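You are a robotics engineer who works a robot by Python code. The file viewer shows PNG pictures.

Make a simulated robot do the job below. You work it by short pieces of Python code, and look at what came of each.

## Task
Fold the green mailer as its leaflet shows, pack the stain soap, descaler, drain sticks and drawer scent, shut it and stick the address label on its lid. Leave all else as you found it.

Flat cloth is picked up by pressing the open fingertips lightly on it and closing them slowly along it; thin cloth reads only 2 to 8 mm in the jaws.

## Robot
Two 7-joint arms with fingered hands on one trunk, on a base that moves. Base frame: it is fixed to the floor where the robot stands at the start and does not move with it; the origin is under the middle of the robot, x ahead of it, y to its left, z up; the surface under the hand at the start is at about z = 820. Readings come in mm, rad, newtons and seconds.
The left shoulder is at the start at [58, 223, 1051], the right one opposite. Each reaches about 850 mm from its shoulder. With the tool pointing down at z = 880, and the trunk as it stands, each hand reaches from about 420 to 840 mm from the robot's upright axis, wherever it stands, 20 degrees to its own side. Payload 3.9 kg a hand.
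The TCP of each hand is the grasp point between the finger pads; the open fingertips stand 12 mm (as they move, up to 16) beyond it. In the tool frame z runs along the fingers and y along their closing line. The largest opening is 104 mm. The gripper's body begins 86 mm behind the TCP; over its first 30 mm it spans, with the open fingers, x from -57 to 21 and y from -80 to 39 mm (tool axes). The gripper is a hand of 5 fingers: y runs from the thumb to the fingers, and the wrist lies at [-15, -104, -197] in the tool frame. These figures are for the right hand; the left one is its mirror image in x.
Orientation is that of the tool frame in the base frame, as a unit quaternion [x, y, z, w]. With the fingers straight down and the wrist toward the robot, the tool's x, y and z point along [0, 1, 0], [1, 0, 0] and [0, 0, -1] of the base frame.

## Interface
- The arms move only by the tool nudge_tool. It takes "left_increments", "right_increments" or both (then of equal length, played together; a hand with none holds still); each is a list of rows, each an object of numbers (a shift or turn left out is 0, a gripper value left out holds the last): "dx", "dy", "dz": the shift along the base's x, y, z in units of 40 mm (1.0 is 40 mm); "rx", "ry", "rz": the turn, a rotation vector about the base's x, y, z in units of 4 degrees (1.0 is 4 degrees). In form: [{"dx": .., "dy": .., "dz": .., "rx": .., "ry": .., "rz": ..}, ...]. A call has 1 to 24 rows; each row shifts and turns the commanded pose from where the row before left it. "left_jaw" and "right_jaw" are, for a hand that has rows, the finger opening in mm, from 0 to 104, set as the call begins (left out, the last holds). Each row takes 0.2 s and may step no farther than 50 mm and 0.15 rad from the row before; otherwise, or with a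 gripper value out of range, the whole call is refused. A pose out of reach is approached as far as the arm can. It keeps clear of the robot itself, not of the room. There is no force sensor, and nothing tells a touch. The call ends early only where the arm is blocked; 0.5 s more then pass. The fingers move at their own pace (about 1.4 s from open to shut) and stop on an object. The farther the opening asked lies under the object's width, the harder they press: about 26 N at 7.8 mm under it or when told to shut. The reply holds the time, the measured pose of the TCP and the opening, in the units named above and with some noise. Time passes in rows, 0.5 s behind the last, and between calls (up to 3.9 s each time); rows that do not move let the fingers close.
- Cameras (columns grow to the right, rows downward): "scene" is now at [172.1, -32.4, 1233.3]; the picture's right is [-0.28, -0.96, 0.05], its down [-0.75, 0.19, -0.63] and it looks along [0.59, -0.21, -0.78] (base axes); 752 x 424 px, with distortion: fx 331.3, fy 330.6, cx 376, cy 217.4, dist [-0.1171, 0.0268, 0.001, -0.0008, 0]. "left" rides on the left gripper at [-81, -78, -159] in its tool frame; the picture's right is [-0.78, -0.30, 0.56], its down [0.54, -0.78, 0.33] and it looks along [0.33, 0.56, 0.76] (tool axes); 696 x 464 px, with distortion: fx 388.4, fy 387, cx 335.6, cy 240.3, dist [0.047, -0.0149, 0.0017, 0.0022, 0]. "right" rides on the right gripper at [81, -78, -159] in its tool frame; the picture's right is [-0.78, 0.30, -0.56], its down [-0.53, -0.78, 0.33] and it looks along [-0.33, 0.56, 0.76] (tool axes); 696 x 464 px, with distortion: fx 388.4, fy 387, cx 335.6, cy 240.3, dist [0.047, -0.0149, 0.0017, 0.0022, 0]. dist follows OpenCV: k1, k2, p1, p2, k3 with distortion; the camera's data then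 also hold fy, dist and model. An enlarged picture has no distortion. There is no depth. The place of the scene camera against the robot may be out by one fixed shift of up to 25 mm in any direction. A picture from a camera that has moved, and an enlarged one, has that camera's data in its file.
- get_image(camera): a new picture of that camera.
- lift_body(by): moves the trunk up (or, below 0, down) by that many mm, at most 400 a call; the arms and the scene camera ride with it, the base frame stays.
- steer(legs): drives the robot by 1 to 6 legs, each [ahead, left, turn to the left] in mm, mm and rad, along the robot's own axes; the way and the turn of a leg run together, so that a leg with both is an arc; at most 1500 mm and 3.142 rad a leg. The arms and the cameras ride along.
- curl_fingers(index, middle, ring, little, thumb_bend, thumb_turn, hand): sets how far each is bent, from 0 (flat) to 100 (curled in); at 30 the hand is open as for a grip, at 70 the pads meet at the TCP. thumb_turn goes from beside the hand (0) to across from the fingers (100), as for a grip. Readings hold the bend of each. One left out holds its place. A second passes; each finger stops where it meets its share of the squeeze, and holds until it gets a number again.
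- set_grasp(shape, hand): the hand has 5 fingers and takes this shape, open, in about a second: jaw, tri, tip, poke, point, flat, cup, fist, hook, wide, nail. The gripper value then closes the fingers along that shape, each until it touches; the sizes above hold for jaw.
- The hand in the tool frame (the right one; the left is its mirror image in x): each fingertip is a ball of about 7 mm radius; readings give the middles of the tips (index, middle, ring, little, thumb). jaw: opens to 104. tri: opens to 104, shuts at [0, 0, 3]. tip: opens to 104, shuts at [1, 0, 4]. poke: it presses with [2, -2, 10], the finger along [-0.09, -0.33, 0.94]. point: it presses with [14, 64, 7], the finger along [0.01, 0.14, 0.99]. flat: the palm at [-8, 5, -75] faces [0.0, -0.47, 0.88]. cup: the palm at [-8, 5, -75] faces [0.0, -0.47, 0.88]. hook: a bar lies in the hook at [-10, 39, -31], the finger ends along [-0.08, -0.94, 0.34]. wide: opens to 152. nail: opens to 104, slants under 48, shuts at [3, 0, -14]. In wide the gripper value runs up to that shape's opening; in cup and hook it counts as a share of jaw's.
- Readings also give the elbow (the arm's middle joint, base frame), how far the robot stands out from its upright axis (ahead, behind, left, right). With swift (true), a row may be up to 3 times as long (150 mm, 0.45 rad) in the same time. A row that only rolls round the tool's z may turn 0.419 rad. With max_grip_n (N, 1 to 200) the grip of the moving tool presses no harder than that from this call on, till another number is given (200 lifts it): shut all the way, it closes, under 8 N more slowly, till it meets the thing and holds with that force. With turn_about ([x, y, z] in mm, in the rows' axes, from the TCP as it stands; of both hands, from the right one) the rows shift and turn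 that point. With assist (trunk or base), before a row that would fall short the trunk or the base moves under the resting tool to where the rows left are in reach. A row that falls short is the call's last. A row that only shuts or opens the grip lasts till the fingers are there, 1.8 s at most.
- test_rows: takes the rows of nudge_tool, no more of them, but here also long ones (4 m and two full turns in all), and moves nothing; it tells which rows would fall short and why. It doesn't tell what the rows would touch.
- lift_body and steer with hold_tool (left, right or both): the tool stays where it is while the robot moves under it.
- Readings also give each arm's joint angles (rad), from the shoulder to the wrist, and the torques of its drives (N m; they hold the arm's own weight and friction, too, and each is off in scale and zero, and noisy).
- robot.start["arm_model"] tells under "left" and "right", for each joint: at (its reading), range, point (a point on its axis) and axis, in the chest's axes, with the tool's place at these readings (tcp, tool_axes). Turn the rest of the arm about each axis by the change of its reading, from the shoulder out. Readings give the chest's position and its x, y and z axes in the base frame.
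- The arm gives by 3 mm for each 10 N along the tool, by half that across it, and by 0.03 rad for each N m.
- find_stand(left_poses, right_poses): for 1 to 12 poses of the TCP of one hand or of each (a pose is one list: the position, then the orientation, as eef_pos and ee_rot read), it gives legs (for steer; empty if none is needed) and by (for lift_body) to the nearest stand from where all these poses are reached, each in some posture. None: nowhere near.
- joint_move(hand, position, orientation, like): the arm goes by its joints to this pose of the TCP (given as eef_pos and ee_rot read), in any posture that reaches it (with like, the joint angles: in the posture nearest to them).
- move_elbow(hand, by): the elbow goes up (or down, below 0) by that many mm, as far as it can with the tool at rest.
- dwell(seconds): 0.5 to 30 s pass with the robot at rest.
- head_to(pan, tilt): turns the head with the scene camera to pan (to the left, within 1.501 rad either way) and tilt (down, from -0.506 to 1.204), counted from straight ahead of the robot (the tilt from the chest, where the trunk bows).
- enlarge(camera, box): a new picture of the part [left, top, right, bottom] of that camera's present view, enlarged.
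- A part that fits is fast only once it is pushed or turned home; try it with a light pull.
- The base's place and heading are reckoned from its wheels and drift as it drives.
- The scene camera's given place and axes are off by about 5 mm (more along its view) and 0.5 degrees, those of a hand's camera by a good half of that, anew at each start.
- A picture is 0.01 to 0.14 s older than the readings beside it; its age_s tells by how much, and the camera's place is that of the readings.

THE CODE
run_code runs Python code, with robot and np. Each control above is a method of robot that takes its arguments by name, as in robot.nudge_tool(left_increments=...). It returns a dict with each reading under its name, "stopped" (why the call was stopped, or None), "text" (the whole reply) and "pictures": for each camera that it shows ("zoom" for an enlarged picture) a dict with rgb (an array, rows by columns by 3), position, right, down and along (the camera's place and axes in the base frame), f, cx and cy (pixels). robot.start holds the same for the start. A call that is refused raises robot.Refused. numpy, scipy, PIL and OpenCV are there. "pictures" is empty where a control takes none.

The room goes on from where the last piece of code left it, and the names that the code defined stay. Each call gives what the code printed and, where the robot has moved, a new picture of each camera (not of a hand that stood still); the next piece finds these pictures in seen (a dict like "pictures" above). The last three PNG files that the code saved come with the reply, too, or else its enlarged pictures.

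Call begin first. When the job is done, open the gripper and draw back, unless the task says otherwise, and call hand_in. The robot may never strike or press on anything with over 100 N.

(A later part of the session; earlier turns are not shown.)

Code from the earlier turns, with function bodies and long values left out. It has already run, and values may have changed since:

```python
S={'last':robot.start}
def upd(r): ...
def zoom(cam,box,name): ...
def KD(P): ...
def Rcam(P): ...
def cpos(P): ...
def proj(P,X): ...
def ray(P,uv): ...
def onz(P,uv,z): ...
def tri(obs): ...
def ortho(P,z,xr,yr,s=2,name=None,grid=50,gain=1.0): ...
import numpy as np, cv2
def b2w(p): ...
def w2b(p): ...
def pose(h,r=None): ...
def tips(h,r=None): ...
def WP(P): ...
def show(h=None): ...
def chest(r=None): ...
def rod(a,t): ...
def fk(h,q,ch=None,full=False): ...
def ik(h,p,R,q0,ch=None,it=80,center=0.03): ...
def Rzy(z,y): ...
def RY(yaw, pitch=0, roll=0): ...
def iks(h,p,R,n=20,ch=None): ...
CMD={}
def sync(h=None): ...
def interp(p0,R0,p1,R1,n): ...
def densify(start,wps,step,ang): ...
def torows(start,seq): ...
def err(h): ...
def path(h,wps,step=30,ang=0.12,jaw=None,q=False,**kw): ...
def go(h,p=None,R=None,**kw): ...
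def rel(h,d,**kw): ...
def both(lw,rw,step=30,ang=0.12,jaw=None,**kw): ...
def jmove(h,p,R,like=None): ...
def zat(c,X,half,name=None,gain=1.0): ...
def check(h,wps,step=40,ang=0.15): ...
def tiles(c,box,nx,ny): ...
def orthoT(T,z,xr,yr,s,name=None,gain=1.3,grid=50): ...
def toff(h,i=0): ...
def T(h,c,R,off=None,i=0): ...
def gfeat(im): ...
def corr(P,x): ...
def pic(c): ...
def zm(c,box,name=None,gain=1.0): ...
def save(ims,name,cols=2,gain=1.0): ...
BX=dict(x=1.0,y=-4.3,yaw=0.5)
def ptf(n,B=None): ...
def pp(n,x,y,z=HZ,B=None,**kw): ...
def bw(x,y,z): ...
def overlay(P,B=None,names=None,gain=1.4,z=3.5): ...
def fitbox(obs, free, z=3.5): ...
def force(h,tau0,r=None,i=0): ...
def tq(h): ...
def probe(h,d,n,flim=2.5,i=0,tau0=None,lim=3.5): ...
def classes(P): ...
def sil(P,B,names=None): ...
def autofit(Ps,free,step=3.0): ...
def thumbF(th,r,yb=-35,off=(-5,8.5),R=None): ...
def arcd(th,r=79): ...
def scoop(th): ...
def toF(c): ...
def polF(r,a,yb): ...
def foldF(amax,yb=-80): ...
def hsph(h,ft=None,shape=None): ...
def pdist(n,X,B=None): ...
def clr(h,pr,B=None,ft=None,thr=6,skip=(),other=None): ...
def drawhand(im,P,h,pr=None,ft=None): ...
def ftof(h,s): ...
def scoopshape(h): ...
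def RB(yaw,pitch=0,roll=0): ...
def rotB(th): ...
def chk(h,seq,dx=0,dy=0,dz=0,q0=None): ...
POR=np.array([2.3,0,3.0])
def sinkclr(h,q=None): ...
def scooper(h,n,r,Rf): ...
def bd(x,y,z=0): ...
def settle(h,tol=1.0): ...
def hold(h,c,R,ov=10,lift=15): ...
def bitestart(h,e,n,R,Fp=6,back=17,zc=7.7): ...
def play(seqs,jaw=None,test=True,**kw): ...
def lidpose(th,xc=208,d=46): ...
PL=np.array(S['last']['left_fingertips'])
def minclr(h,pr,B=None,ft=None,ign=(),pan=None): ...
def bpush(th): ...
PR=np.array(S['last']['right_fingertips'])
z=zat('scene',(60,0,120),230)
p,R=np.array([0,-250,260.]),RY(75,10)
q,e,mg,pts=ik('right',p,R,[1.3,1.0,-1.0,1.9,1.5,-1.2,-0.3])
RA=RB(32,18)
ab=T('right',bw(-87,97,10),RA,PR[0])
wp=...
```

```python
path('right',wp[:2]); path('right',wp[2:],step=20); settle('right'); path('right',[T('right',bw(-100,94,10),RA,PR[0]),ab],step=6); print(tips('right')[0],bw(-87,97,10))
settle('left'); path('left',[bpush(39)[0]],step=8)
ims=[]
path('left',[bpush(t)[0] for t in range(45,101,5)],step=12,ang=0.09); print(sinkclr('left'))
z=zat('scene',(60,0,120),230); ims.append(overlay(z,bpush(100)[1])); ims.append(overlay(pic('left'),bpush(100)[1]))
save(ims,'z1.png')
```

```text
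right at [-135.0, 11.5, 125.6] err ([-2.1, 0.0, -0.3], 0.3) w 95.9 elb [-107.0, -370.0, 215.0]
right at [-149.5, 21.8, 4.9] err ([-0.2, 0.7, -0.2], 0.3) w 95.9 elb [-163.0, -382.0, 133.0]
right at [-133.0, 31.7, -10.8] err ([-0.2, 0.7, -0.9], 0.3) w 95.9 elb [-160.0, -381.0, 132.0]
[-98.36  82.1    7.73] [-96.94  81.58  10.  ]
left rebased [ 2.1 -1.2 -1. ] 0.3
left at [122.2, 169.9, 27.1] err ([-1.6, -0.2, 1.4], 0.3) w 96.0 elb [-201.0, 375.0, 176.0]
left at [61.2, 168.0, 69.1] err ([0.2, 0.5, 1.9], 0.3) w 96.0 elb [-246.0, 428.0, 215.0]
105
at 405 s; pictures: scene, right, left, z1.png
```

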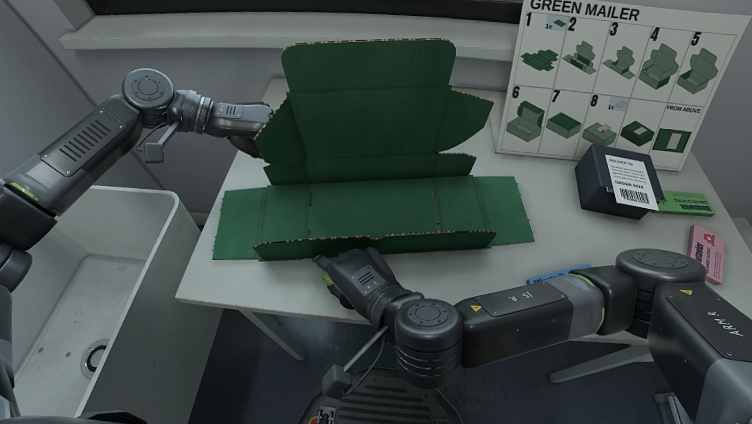

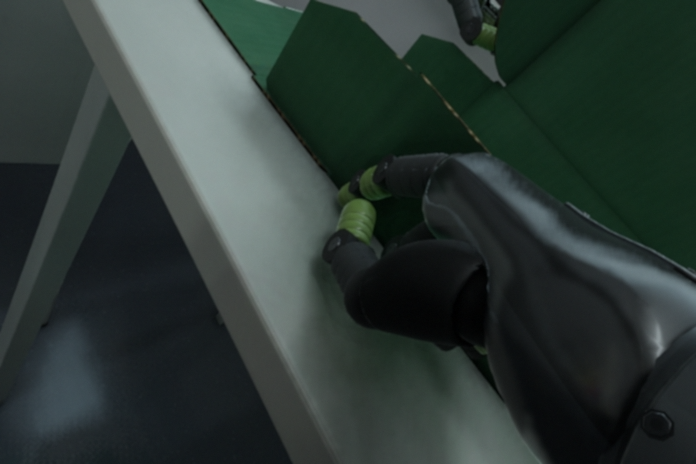

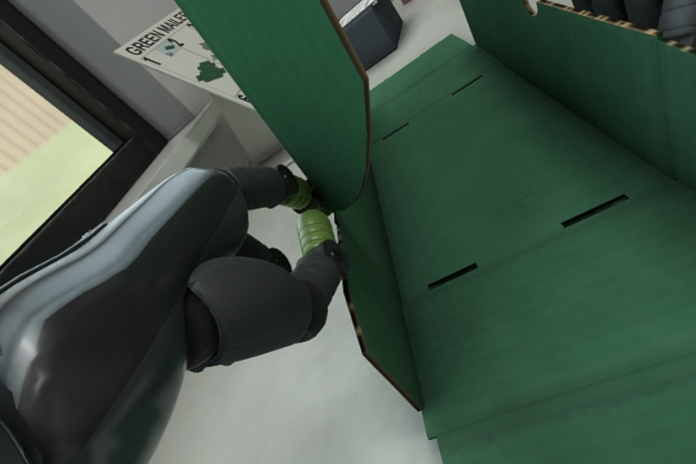

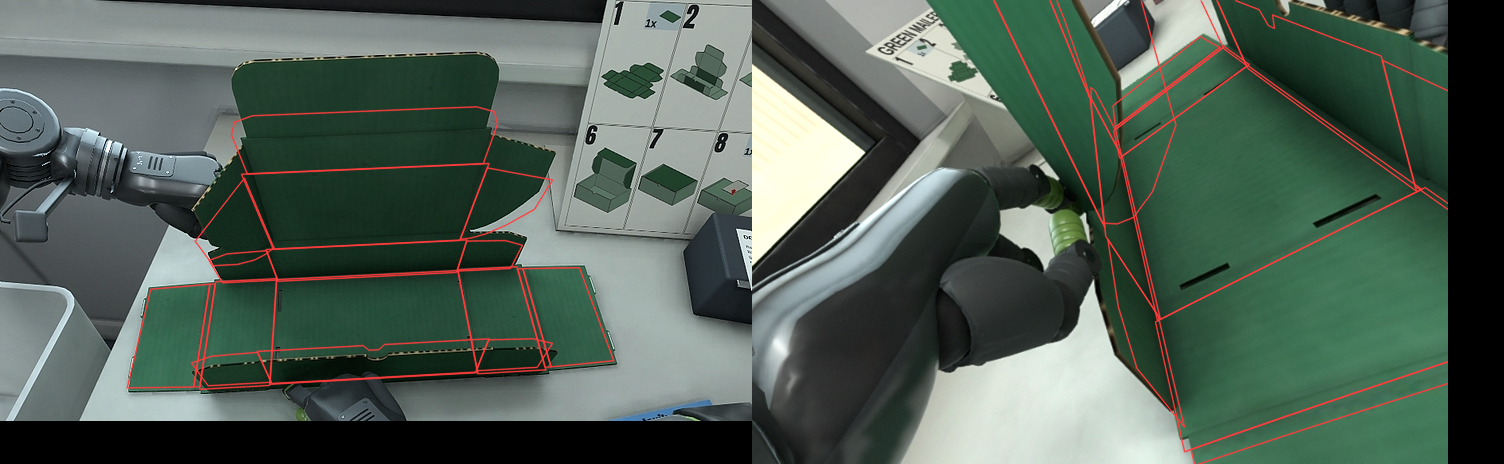

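```python
def bpush2(th):
    r=np.interp(th,[100,115,135],[88,80,76]); B=dict(BX,B=th,lid=np.interp(th,[47,90,135],[-5,0,8]))
    c=pp('B',76.5+r,97,-7,B); K=[39,60,90,135]
    return T('left',c,RB(np.interp(th,K,[-75,-80,-88,-90]),np.interp(th,K,[40,38,25,12])),PL[0]),B
ims=[]
for ths in ((105,110,115,120),(125,130,135)):
    path('left',[bpush2(t)[0] for t in ths],step=10,ang=0.09)
    z=zat('scene',(0,0,120),260); ims.append(overlay(z,bpush2(ths[-1])[1])); ims.append(overlay(pic('left'),bpush2(ths[-1])[1]))
save(ims,'z1.png')
```

```text
left at [37.4, 165.7, 59.9] err ([0.8, 0.6, 2.3], 0.4) w 0.0 elb [-257.0, 437.0, 224.0]
left at [20.7, 164.8, 51.1] err ([-0.9, 1.3, 1.8], 0.6) w 0.0 elb [-264.0, 440.0, 228.0]
at 407 s; pictures: scene, right, left, z1.png
```

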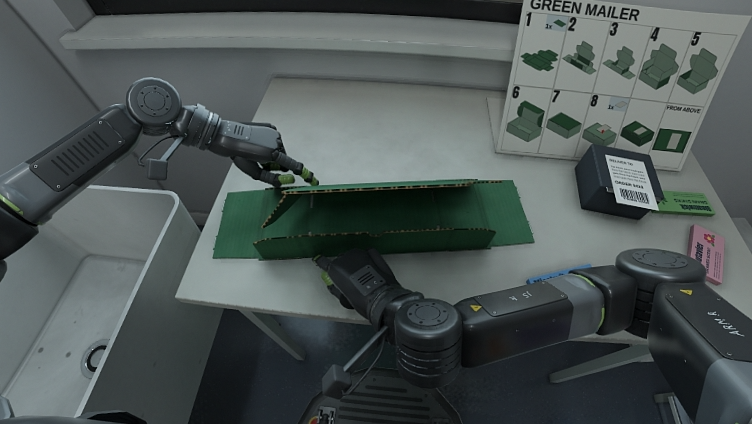

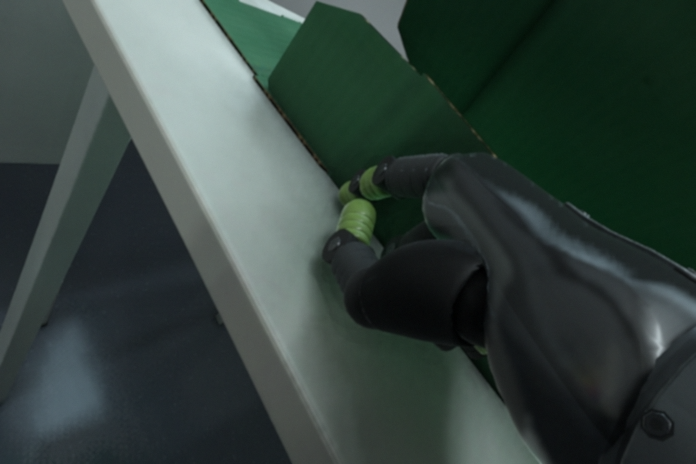

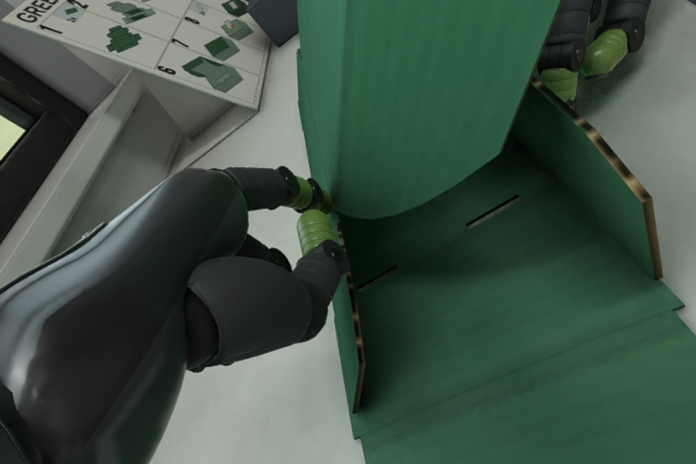

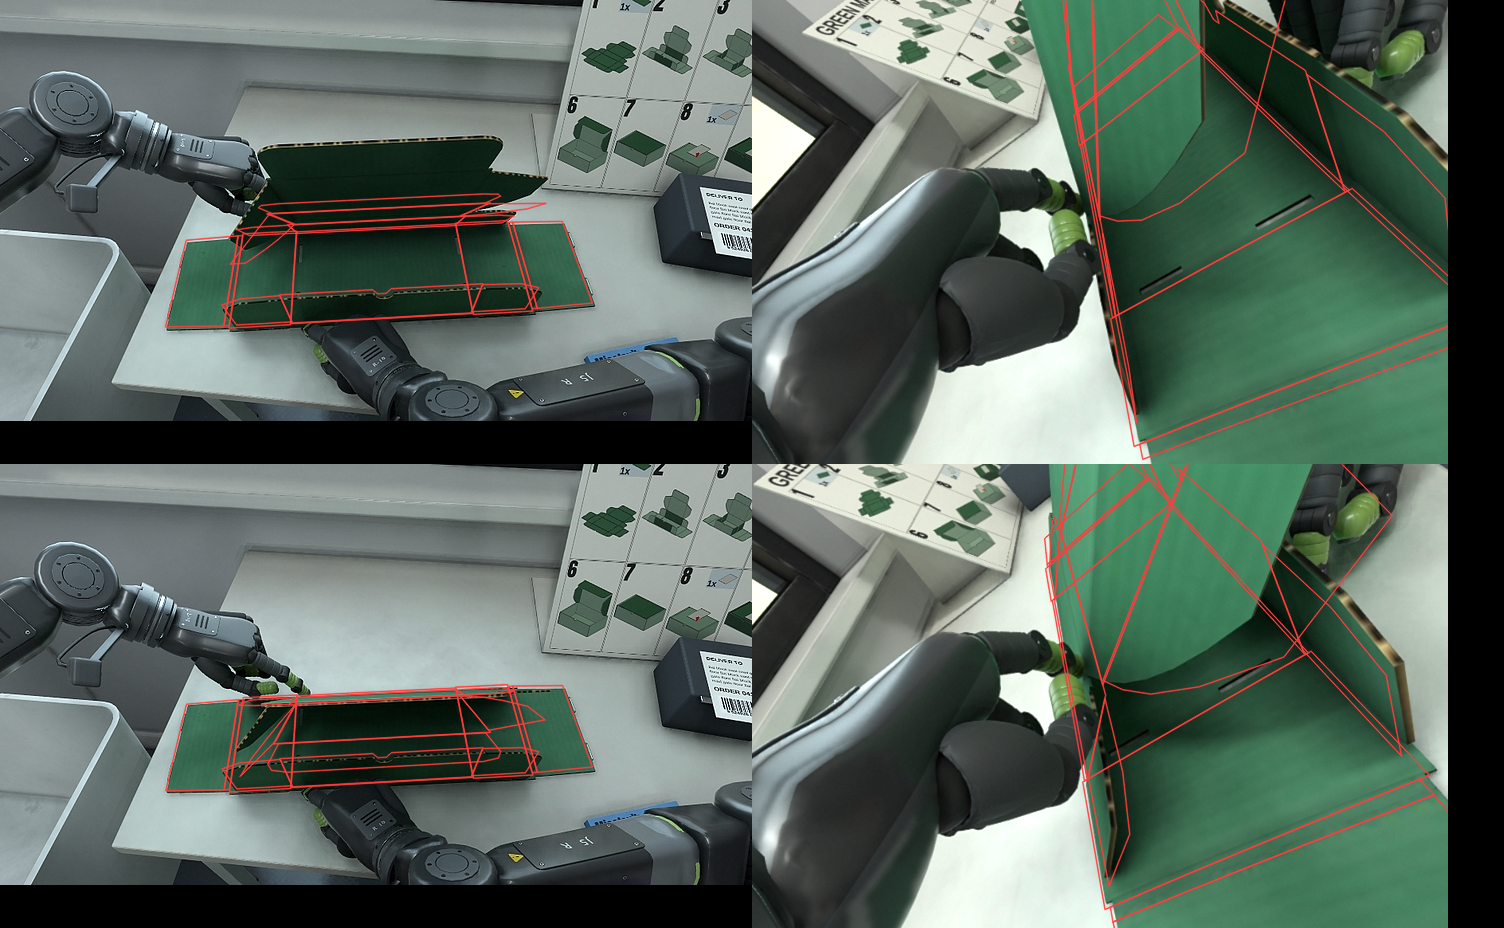

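```python
path('left',[bpush2(139)[0]],step=10); upd(robot.dwell(seconds=0.5))
path('left',[bpush2(t)[0] for t in (130,120,110,100)]+[bpush(t)[0] for t in (90,80,70,62)],step=14,ang=0.1); upd(robot.dwell(seconds=1.5))
z=zat('scene',(60,0,120),230); BX.update(B=85,lid=0); autofit([z],['x','y','yaw','B']); pl=pic('left')
save([overlay(z),overlay(pl)],'z1.png')
```

```text
left at [16.7, 164.5, 47.7] err ([-1.0, 1.7, 1.8], 0.7) w 0.0 elb [-264.0, 442.0, 227.0]
left at [101.8, 169.4, 49.4] err ([-0.4, 1.5, 1.1], 0.4) w 0.0 elb [-217.0, 390.0, 182.0]
fit {'x': 3.8, 'y': -0.6, 'yaw': 10.0, 'B': 92.4} 3615
at 412 s; pictures: scene, left, z1.png
```

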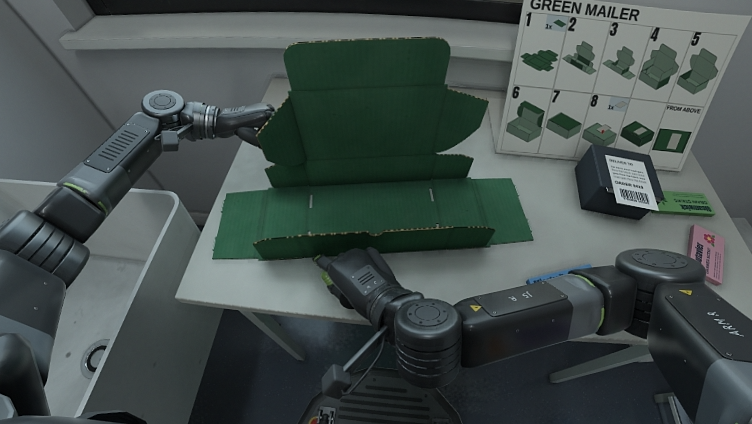

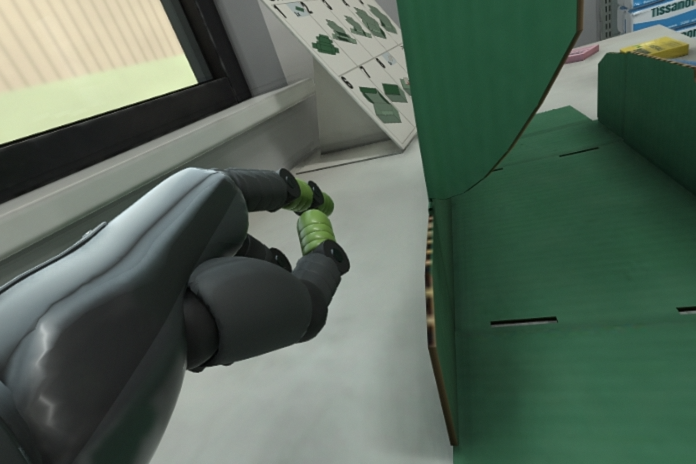

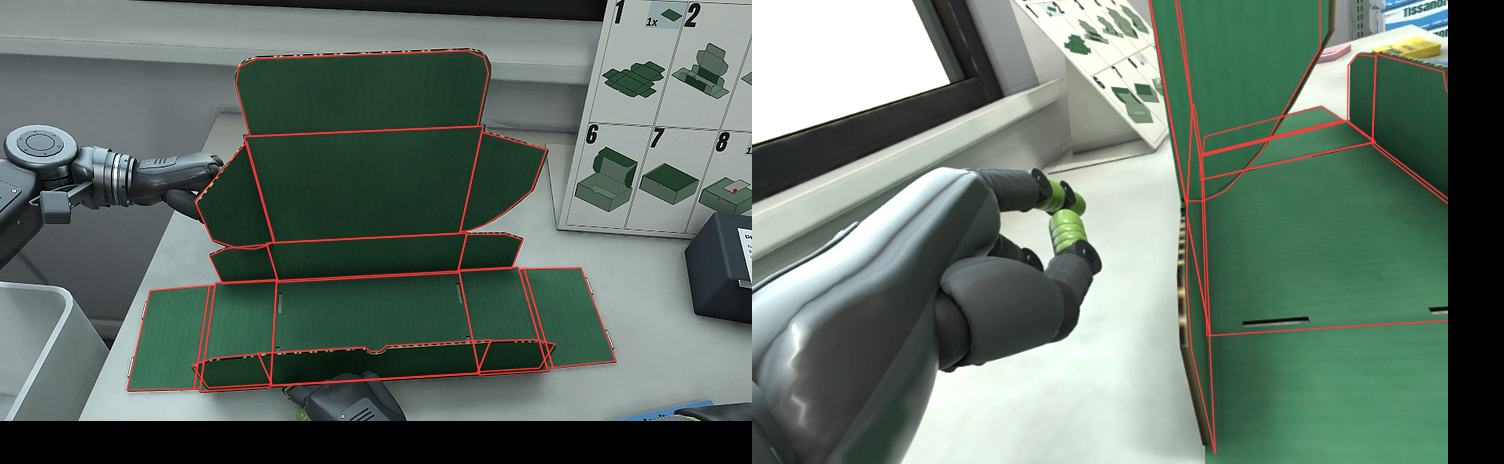

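```python
BX.update(B=91,lid=1.5)
p,R=CMD['left']; path('left',[(p+bd(0,100,30),R),(p+bd(-40,130,110),RB(-60,25))])
path('right',[T('right',bw(-105,90,25),RA,PR[0])]+wp[2::-1],step=25)
upd(robot.set_grasp(shape='poke',hand='right')); RH=RB(72,7)
path('right',[T('right',bw(-18,-25,135),RH,POR)]); hold('right',bw(-18,-25,3.5),RH,ov=8); hp=pose('right')
def unb(a,back=None):
    back=np.interp(a,[44,10,-30],[0,8,12]) if back is None else back
    B=dict(BX,Wl=a,B=BX['B']-back,lid=BX['lid']-back*0.4)
    return T('left',pp('Wl',228,168,10.5,B),RB(np.interp(a,[-30,60],[-35,-10]),25),PL[0]),B
for a in (70,55,44,20,0,-30):
    pr,B=unb(a); B['Wl']=min(a,44); print(a,pr[0].round(),clr('left',pr,B,other=hp))
print(check('left',[T('left',bw(-20,210,190),RB(-30,20),PL[0]),T('left',bw(-15,135,160),RB(-10,25),PL[0]),unb(62)[0],unb(-30)[0]]))
```

```text
left at [37.9, 290.8, 160.7] err ([-2.3, 1.8, 2.4], 0.5) w 0.0 elb [-358.0, 490.0, 307.0]
right at [-70.1, -73.0, 193.8] err ([-1.8, -0.4, -0.4], 0.2) w 0.1 elb [-141.0, -473.0, 274.0]
right at [-11.4, -27.8, 136.1] err ([-4.0, 1.2, -1.9], 0.1) w 0.1 elb [-123.0, -427.0, 237.0]
right rebased [-0.5 -0.3  3. ] 0.3
right holds at [-11.7 -27.9  11.3] F [-0.4  0.8 16.3]
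70 [-20. 144. 138.] 
55 [-18. 160. 137.] 
44 [-13. 173. 135.] Wl:f0tip-2,f0+5
20 [  5. 198. 131.] Wl:f0tip-2
0 [ 25. 213. 126.] Wl:f0tip-1
-30 [ 23. 215. 128.] Wl:f0tip-1
 unreachable at 3 [-102.03  236.46  168.92] 35.3 [ 0.03  2.46 -0.66  2.48  1.81  0.44  0.11]
False
at 426 s; pictures: scene, right, left
```

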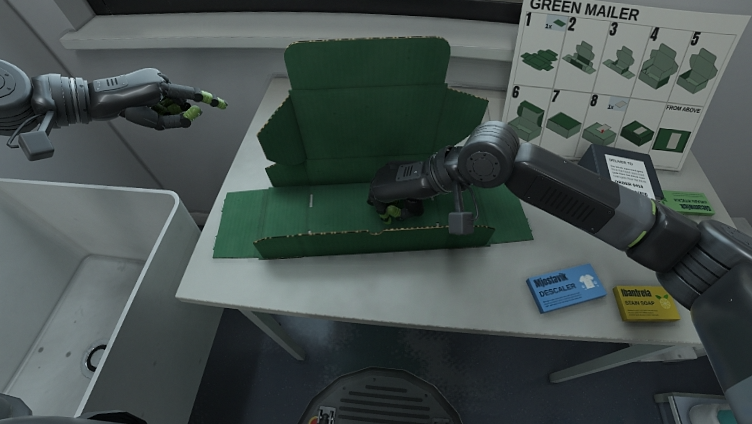

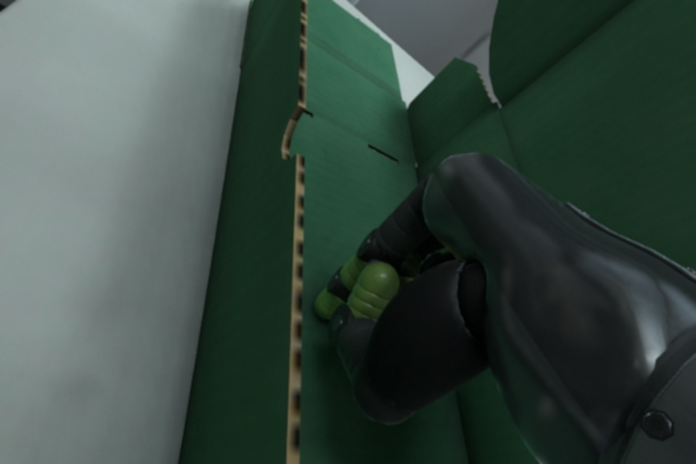

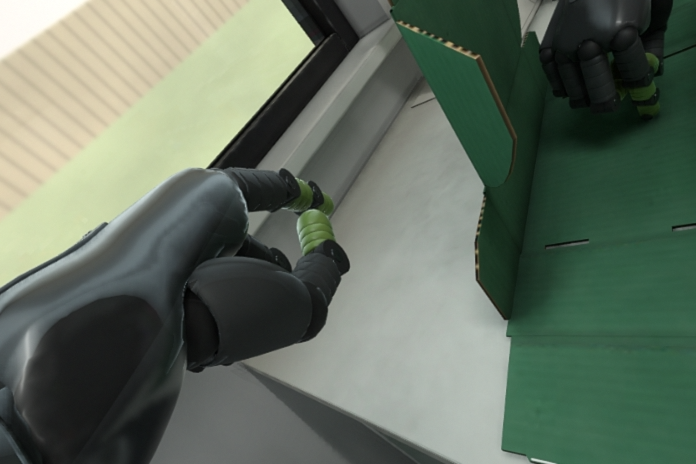

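```python
rel('right',(0,0,40),q=True); settle('right'); rel('right',(0,0,110),q=True)
r=upd(robot.steer(legs=[[-115,0,0]])); sync(); upd(robot.head_to(pan=0.1,tilt=0.78))
go('right',[-40,-250,200],RY(75,10)); show()
z=zat('scene',(60,0,100),190); autofit([z],['x','y','yaw','B']); save([overlay(z)],'z1.png')
RH=RB(72,7)
print(check('left',[T('left',bw(-20,210,190),RB(-30,20),PL[0]),T('left',bw(-15,135,160),RB(-10,25),PL[0]),unb(62)[0],unb(-30)[0]]))
```

```text
right rebased [ 0.2  1.1 -0.9] 0.3
right at [-40.7, -250.9, 200.4] err ([-0.7, -0.9, 0.4], 0.3) w 0.1 elb [-309.0, -528.0, 269.0]
left [-72.9, 290.8, 158.7] z [0.27, -0.33, -0.91] y [0.58, -0.69, 0.42] w 0.0 point q [0.71, 1.47, -0.71, 1.74, 2.36, -0.76, -1.04] elb [-475.0, 486.0, 307.0]
right [-40.7, -250.9, 200.4] z [0.05, 0.17, -0.98] y [0.25, 0.95, 0.17] w 0.1 poke q [1.26, 0.9, -0.9, 1.61, 1.87, -1.31, -0.69] elb [-309.0, -528.0, 269.0]
fit {'x': 3.4, 'y': -1.3, 'yaw': 10.0, 'B': 91.3} 2832
 ok margin 0.04 lowest elbow 187 q [ 0.97  1.16 -0.97  1.85  1.04 -0.57  0.33]
True
at 435 s; pictures: scene, right, left, z1.png
```

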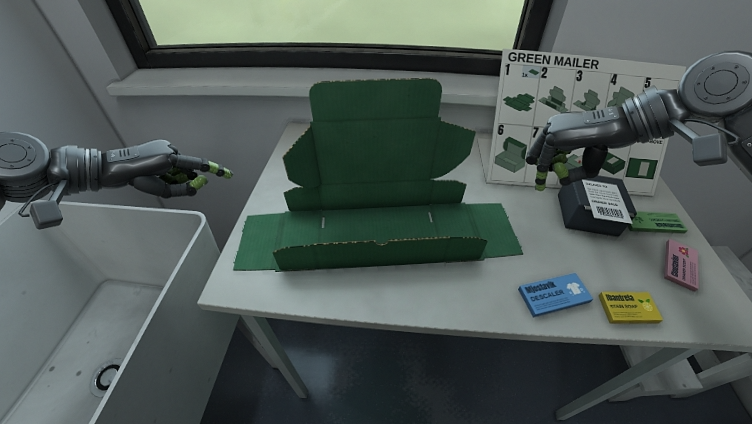

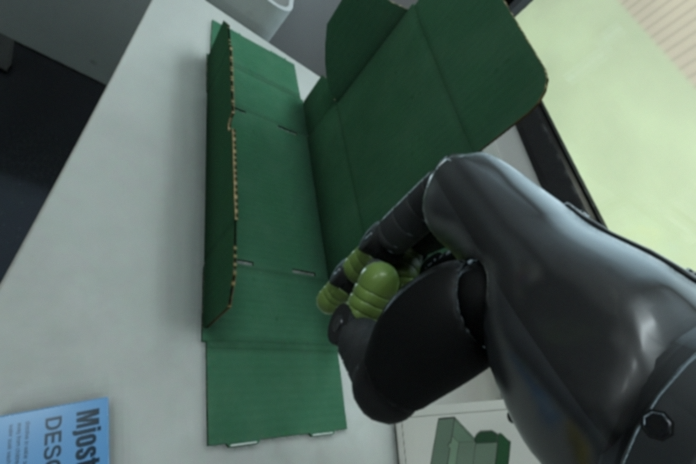

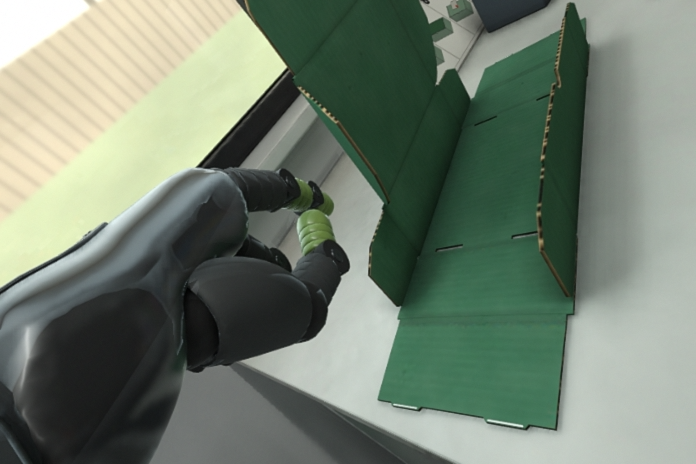

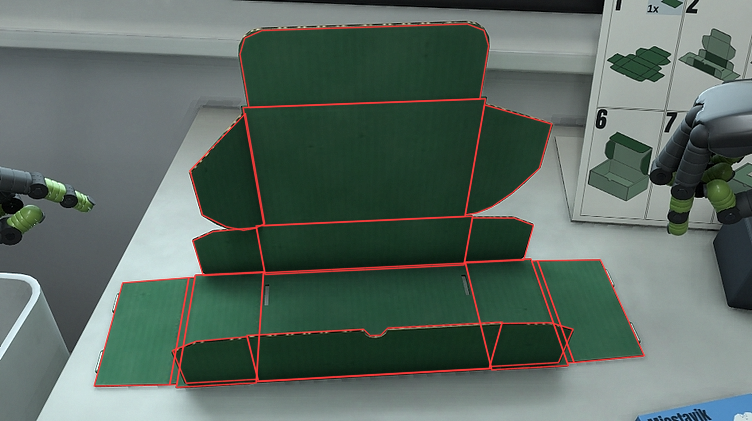

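```python
path('right',[T('right',bw(-18,-25,150),RH,POR)]); hold('right',bw(-18,-25,3.5),RH,ov=8); hp=pose('right')
def unb(a,back=None):
    back=np.interp(a,[44,10,-30],[0,7,10]) if back is None else back
    B=dict(BX,Wl=a,B=BX['B']-back,lid=BX['lid']-back*0.4)
    return T('left',pp('Wl',228,167,10.5,B),RB(np.interp(a,[-30,60],[-35,-22]),20),PL[0]),B
w0=[T('left',bw(-5,200,165),RB(-40,20),PL[0]),T('left',bw(0,135,155),RB(-22,20),PL[0]),unb(58)[0]]
for w in w0: print(clr('left',w,other=hp))
path('left',w0,step=25); settle('left'); ims=[]
path('left',[unb(a)[0] for a in (44,30,15,0,-15,-30)],step=10)
z=zat('scene',(60,80,130),130); ims+=[overlay(z,unb(-30)[1]),overlay(pic('left'),unb(-30)[1])]
path('left',[unb(a)[0] for a in (-15,0,15,30,44,58)],step=14); upd(robot.dwell(seconds=1))
z=zat('scene',(60,80,130),130); ims+=[overlay(z,dict(BX,Wl=0)),overlay(pic('left'),dict(BX,Wl=0))]
save(ims,'z1.png')
```

```text
right at [-9.2, -31.2, 151.9] err ([-1.4, -1.5, -1.1], 0.3) w 0.1 elb [-206.0, -376.0, 255.0]
right rebased [-1.9 -0.5 -0.5] 0.2
right holds at [-10.1 -28.8  11.9] F [-0.5  0.1 13.1]


Wl:f0-10,f0tip-5
left at [-23.9, 165.2, 141.4] err ([-0.5, -0.1, 1.0], 0.1) w 0.0 elb [-373.0, 436.0, 217.0]
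left rebased [-2.1 -2.   2.6] 0.1
left at [19.7, 216.5, 131.6] err ([0.5, 2.8, -1.7], 0.3) w 0.0 elb [-387.0, 452.0, 244.0]
left at [-22.9, 169.9, 139.5] err ([0.5, 4.6, -0.9], 0.3) w 96.1 elb [-378.0, 441.0, 223.0]
at 453 s; pictures: scene, right, left, z1.png
```

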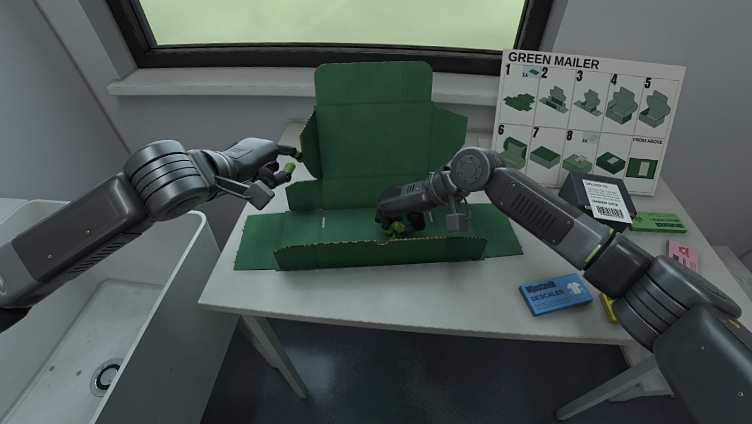

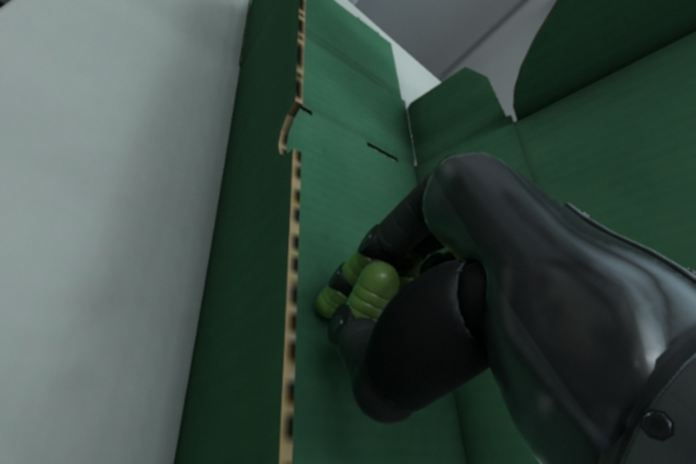

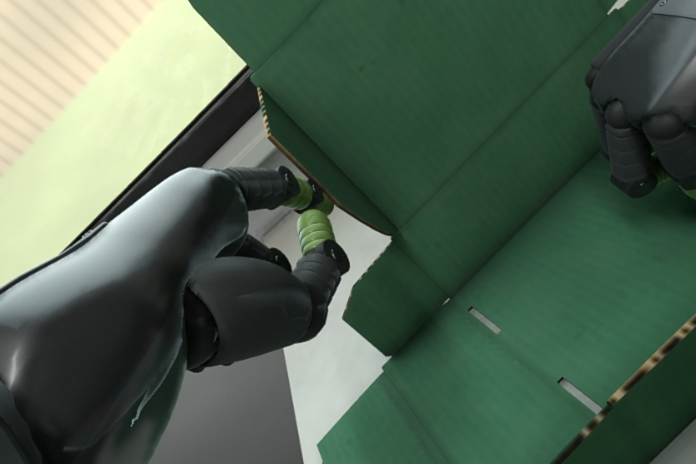

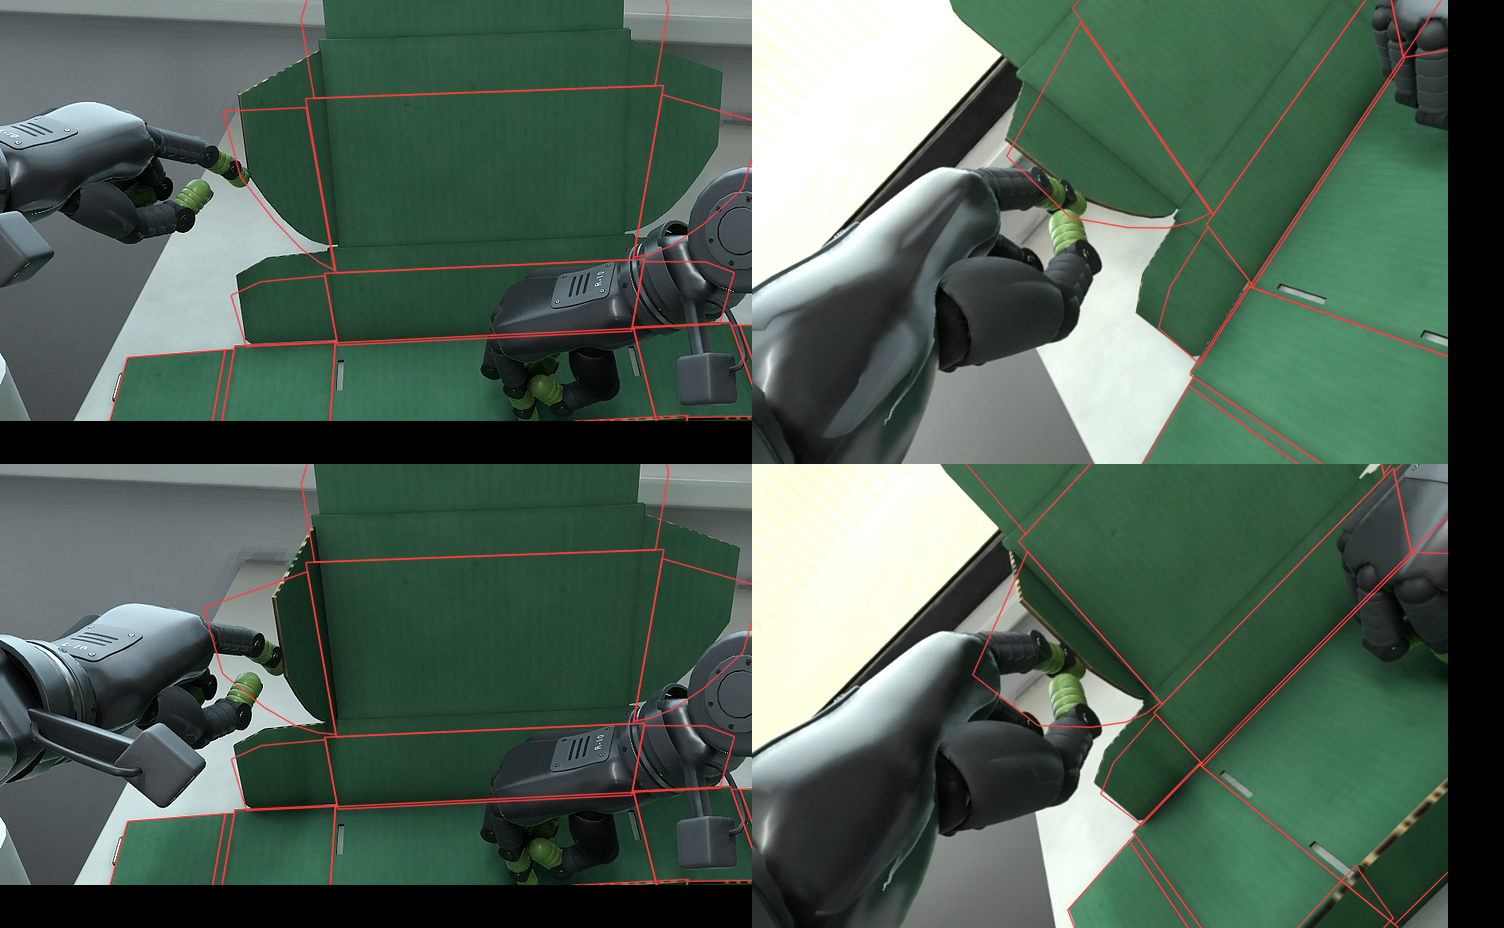

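```python
path('left',[(CMD['left'][0]+bd(-25,35,0),None),(CMD['left'][0]+bd(-45,90,0),RB(-60,25))],step=12); upd(robot.dwell(seconds=1.5))
z=zat('scene',(60,0,100),190); pl=pic('left'); BX['B']=88; autofit([z],['x','y','yaw','B']); save([overlay(z),overlay(pl)],'z1.png')
```

```text
left at [-83.3, 249.4, 139.7] err ([0.0, 3.2, -0.7], 0.2) w 0.0 elb [-474.0, 486.0, 299.0]
fit {'x': 3.8, 'y': -2.2, 'yaw': 10.2, 'B': 81.8} 4077
at 457 s; pictures: scene, left, z1.png
```

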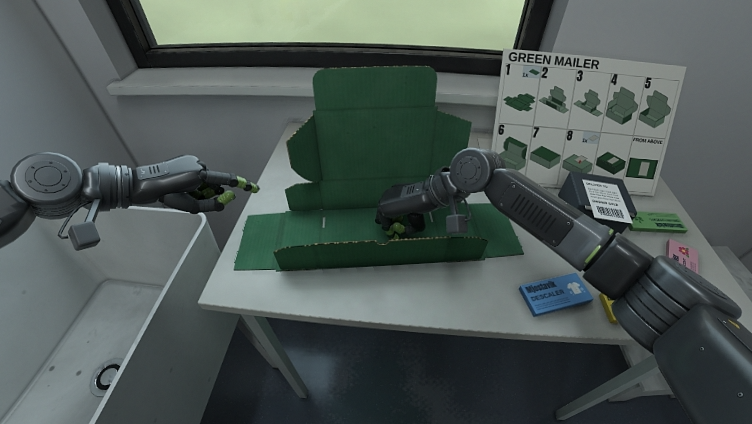

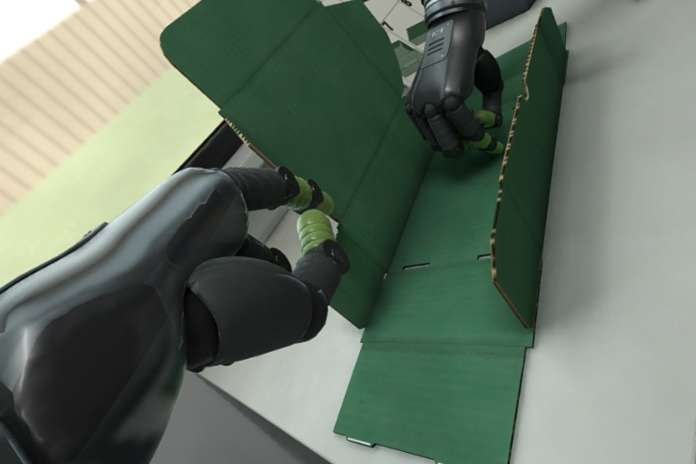

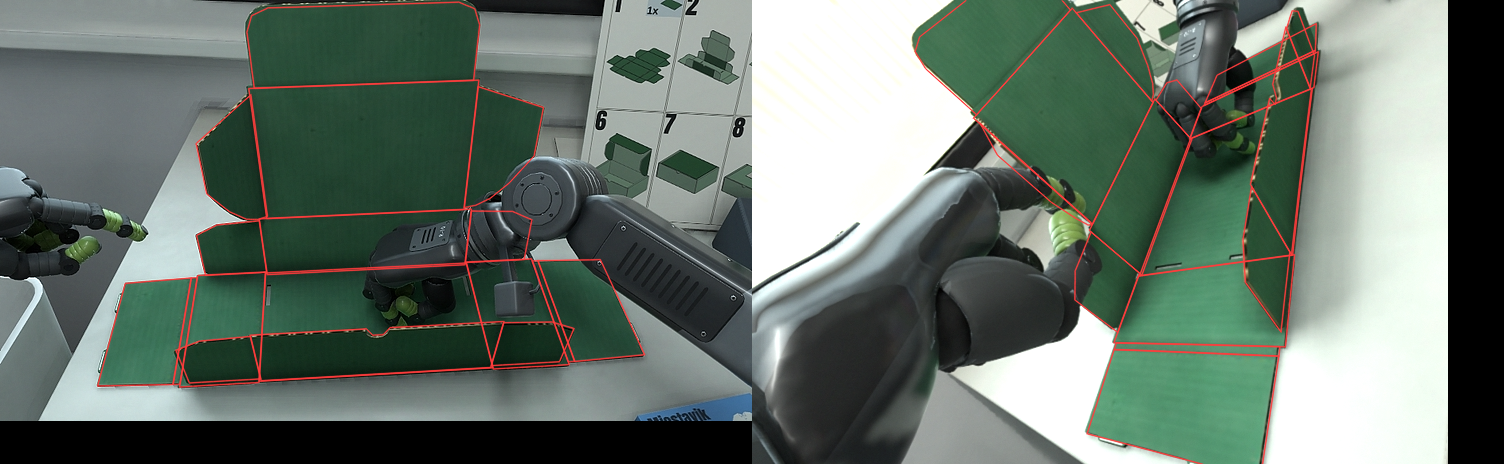

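```python
def bpush3(th):
    K=[70,90,115,140]; r=np.interp(th,K,[92,88,79,75]); B=dict(BX,B=th,lid=np.interp(th,[47,90,135],[-5,0,4]))
    c=pp('B',76.5+r,97,-7,B)
    return T('left',c,RB(np.interp(th,K,[-74,-76,-80,-82]),np.interp(th,K,[32,26,18,14])),PL[0]),B
for th in (70,82,90,105,120,139):
    pr,B=bpush3(th); B['B']=max(82,th); print(th,clr('left',pr,B))
p,R=bpush3(70)[0]; c=p+R.apply(PL[0])
ap=[T('left',bw(40,235,130),RB(-55,30),PL[0]),T('left',c+bd(0,110,10),RB(-58,32),PL[0]),T('left',c+bd(0,50,0),RB(-66,32),PL[0]),(p,R)]
for a in ap: print('ap',clr('left',a))
print(chk('left',ap+[bpush3(t)[0] for t in (90,115,139)],q0=S['last']['left_joint angles']))
RA=RB(30,18); ab=T('right',bw(-87,97,10),RA,PR[0]); print(chk('right',[ab],q0=S['last']['right_joint angles']))
```

```text
70 Bel:thip+1
82 lid:f0-4,f0tip+2 Bel:thip+3 Wl:f0-3,thtip+4
90 lid:f0-0,f0tip+2 Wl:f0+1,thtip+5
105 B:f0tip+3 lid:f0tip+2
120 B:f0tip+2 lid:f0tip+2
139 B:f0tip+2 lid:f0tip+3
ap 
ap 
ap 
ap Bel:thip+1
0.86/128 0.82/121 0.76/127 0.68/147 0.69/147 0.69/161 0.72/164
0.49/73
at 457 s; pictures: none, as the robot has not moved
```

```python
rel('right',(0,0,40),q=True); settle('right'); rel('right',(-10,0,90),q=True); go('right',CMD['right'][0]+[-50,0,10],RB(50,8),q=True); upd(robot.set_grasp(shape='point',hand='right'))
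z=zat('scene',(60,0,100),190); autofit([z],['x','y','yaw','B'])
ab=T('right',bw(-87,97,10),RA,PR[0])
wpA=[T('right',bw(-100,85,135),RB(40,8),PR[0]),T('right',bw(-108,90,95),RB(34,12),PR[0]),T('right',bw(-105,90,25),RA,PR[0])]
path('right',wpA,step=25); settle('right'); path('right',[T('right',bw(-100,94,10),RA,PR[0]),ab],step=6)
upd(robot.move_elbow(hand='left',by=10)); sync('left')
path('left',ap[:2],step=25); print(sinkclr('left')); settle('left'); path('left',ap[2:],step=15); print(sinkclr('left'))
path('left',[bpush3(t)[0] for t in list(range(75,136,6))+[138]],step=12,ang=0.09); upd(robot.dwell(seconds=0.5))
ims=[overlay(pic('left'),bpush3(133)[1])]
path('left',[bpush3(t)[0] for t in (130,120,110,100,90,80,70)],step=14,ang=0.1); upd(robot.dwell(seconds=1.5))
z=zat('scene',(60,0,100),190); BX.update(B=88); autofit([z],['x','y','yaw','B'])
save(ims+[overlay(z)],'z1.png')
```

```text
right rebased [ 1.3 -0.7 -1. ] 0.1
fit {'x': 3.3, 'y': -1.8, 'yaw': 10.1, 'B': 81.0} 1136
right at [-154.8, 19.8, 6.9] err ([-1.7, 0.9, 1.8], 0.1) w 0.1 elb [-281.0, -397.0, 135.0]
right rebased [2.1 0.8 1.2] 0.2
right at [-137.9, 28.7, -10.0] err ([-1.3, -0.2, -0.1], 0.3) w 0.1 elb [-278.0, -391.0, 130.0]
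left at [56.9, 272.1, 63.4] err ([-0.4, 1.2, 0.7], 0.3) w 0.0 elb [-360.0, 432.0, 221.0]
77
left rebased [-0.4  1.2  0.9] 0.3
left at [92.6, 165.5, 53.6] err ([1.4, -2.1, 0.9], 0.3) w 0.0 elb [-281.0, 361.0, 204.0]
63
left at [7.5, 157.7, 44.7] err ([-0.1, -2.2, 0.8], 0.2) w 0.0 elb [-311.0, 404.0, 241.0]
left at [90.5, 164.1, 52.9] err ([-0.5, -3.7, 0.2], 0.3) w 96.1 elb [-282.0, 357.0, 208.0]
fit {'x': 2.7, 'y': -1.7, 'yaw': 10.8, 'B': 93.8} 3689
at 484 s; pictures: scene, right, left, z1.png
```

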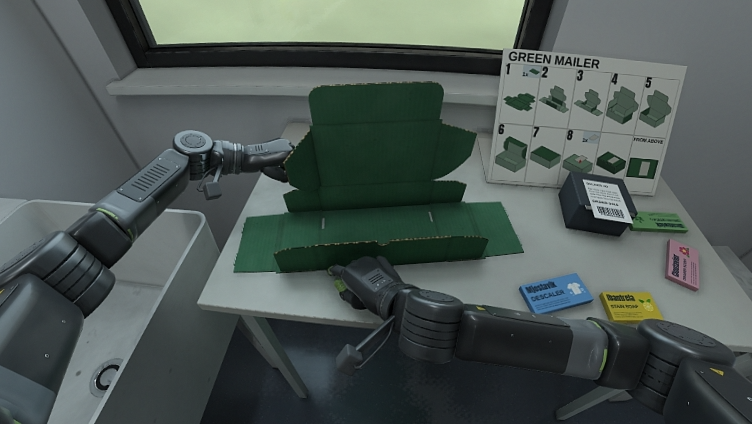

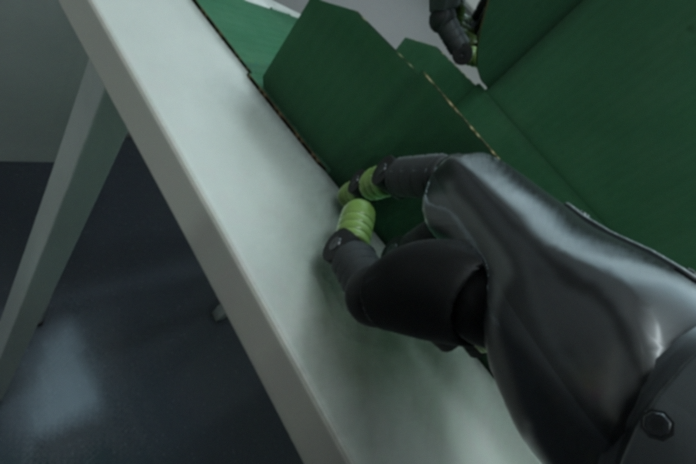

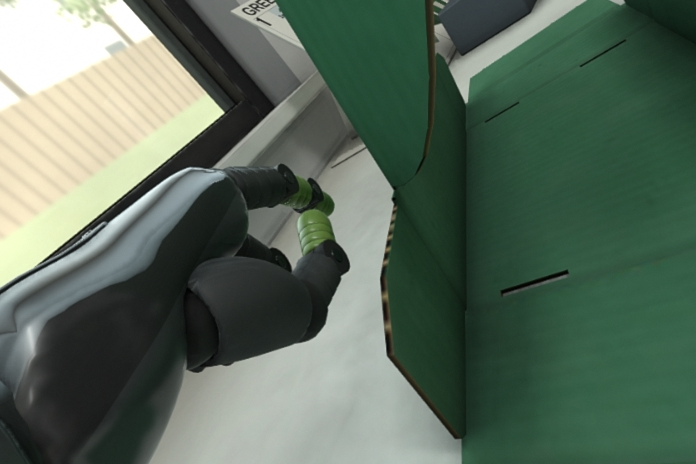

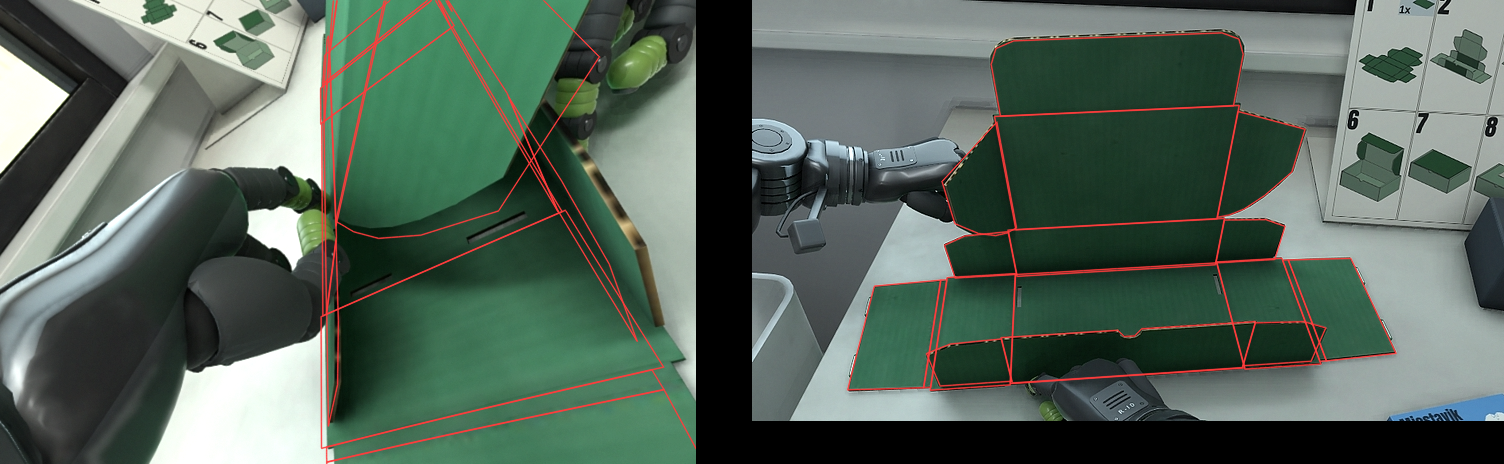

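```python
BX.update(B=92.5,lid=2.5)
both([ap[2],ap[1],T('left',bw(0,240,130),RB(-65,20),PL[0])],wpA[::-1]+[T('right',bw(-110,-100,150),RB(50,10),PR[0]),T('right',bw(-90,-200,130),RB(55,15),PR[0])],step=25)
z=zat('scene',(60,0,100),190); autofit([z],['x','y','yaw'])
PT={'left':PL,'right':PR}
def earpose(h,w,a,B0=None):
    s=1 if h=='left' else -1; n=w+'e'+h[0]; B=dict(B0 or BX); B[n]=a
    c=pp(n,(-1 if w=='F' else 1)*(76.5+42),s*(118.7+57),-7,B)
    if w=='F': yw=np.interp(a,[0,90,140],[55,80,95]); pit=15
    else: yw=np.interp(a,[0,45,90,140],[66,66,50,42]); pit=np.interp(a,[0,60],[18,22])
    return T(h,c,RB(-s*yw,pit),PT[h][0]),B
for w in 'FB':
    B0=dict(BX) if w=='F' else dict(BX,Fel=92,Fer=92)
    for h in ('left','right'):
        for a in (-15,0,30,60,90,115,138):
            pr,B=earpose(h,w,a,B0); B[w+'e'+h[0]]=max(a,0); print(w,h,a,clr(h,pr,B,ft=PT[h],thr=4))
        print(chk(h,[earpose(h,w,a,B0)[0] for a in (-15,30,60,90,115,138)],q0=S['last'][h+'_joint angles']))
```

```text
left at [-64.9, 286.5, 107.2] err ([-0.5, -3.4, -1.7], 0.4) elb [-446.0, 482.0, 293.0]
right at [-62.7, -278.5, 113.3] err ([-1.9, -1.9, 0.1], 0.4) elb [-375.0, -568.0, 258.0]
fit {'x': 1.9, 'y': -2.7, 'yaw': 10.8} 3944
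F left -15 
F left 0 Fel:f0+0,f0tip+0
F left 30 Fel:f0tip+0,f0+2
F left 60 Fel:f0tip+0,f0+4
F left 90 Fel:f0tip+0
F left 115 Fel:f0tip+1 Wl:palm-2
F left 138 Fel:f0tip+1 Wl:palm-3
0.30/298 0.56/254 0.76/193 0.84/161 0.73/157 0.67/161
F right -15 
F right 0 Fer:f0tip+0,f0+1
F right 30 Fer:f0tip+0,f0+3
F right 60 Fer:f0tip+0
F right 90 Fer:f0tip+0
F right 115 Fer:f0tip+1
F right 138 Fer:f0tip+1
0.71/176 0.80/158 0.67/166 0.57/182 0.50/196 0.44/205
B left -15 
B left 0 Bel:f0-1,f0tip+1
B left 30 Bel:f0tip+1,f0+3
B left 60 Bel:f0tip+0
B left 90 Bel:f0tip+0
B left 115 Fel:thtip+3 Bel:f0tip+1
B left 138 Fel:th-8,thip-0,thtip+2 Bel:f0tip+0
0.84/156 0.87/134 0.87/118 0.63/113 0.58/104 0.57/93
B right -15 
B right 0 Ber:f0-1,f0tip+1
B right 30 Ber:f0tip+0,f0+2
B right 60 Ber:f0tip+1
B right 90 Ber:f0tip+0
B right 115 Fer:thtip+4 Ber:f0tip+0
B right 138 Fer:th-8,thtip-0,thip-0 Ber:f0tip+0
X18 X18 X62 X120 X141 X151
at 488 s; pictures: scene, right, left, 769_zoom.png
```

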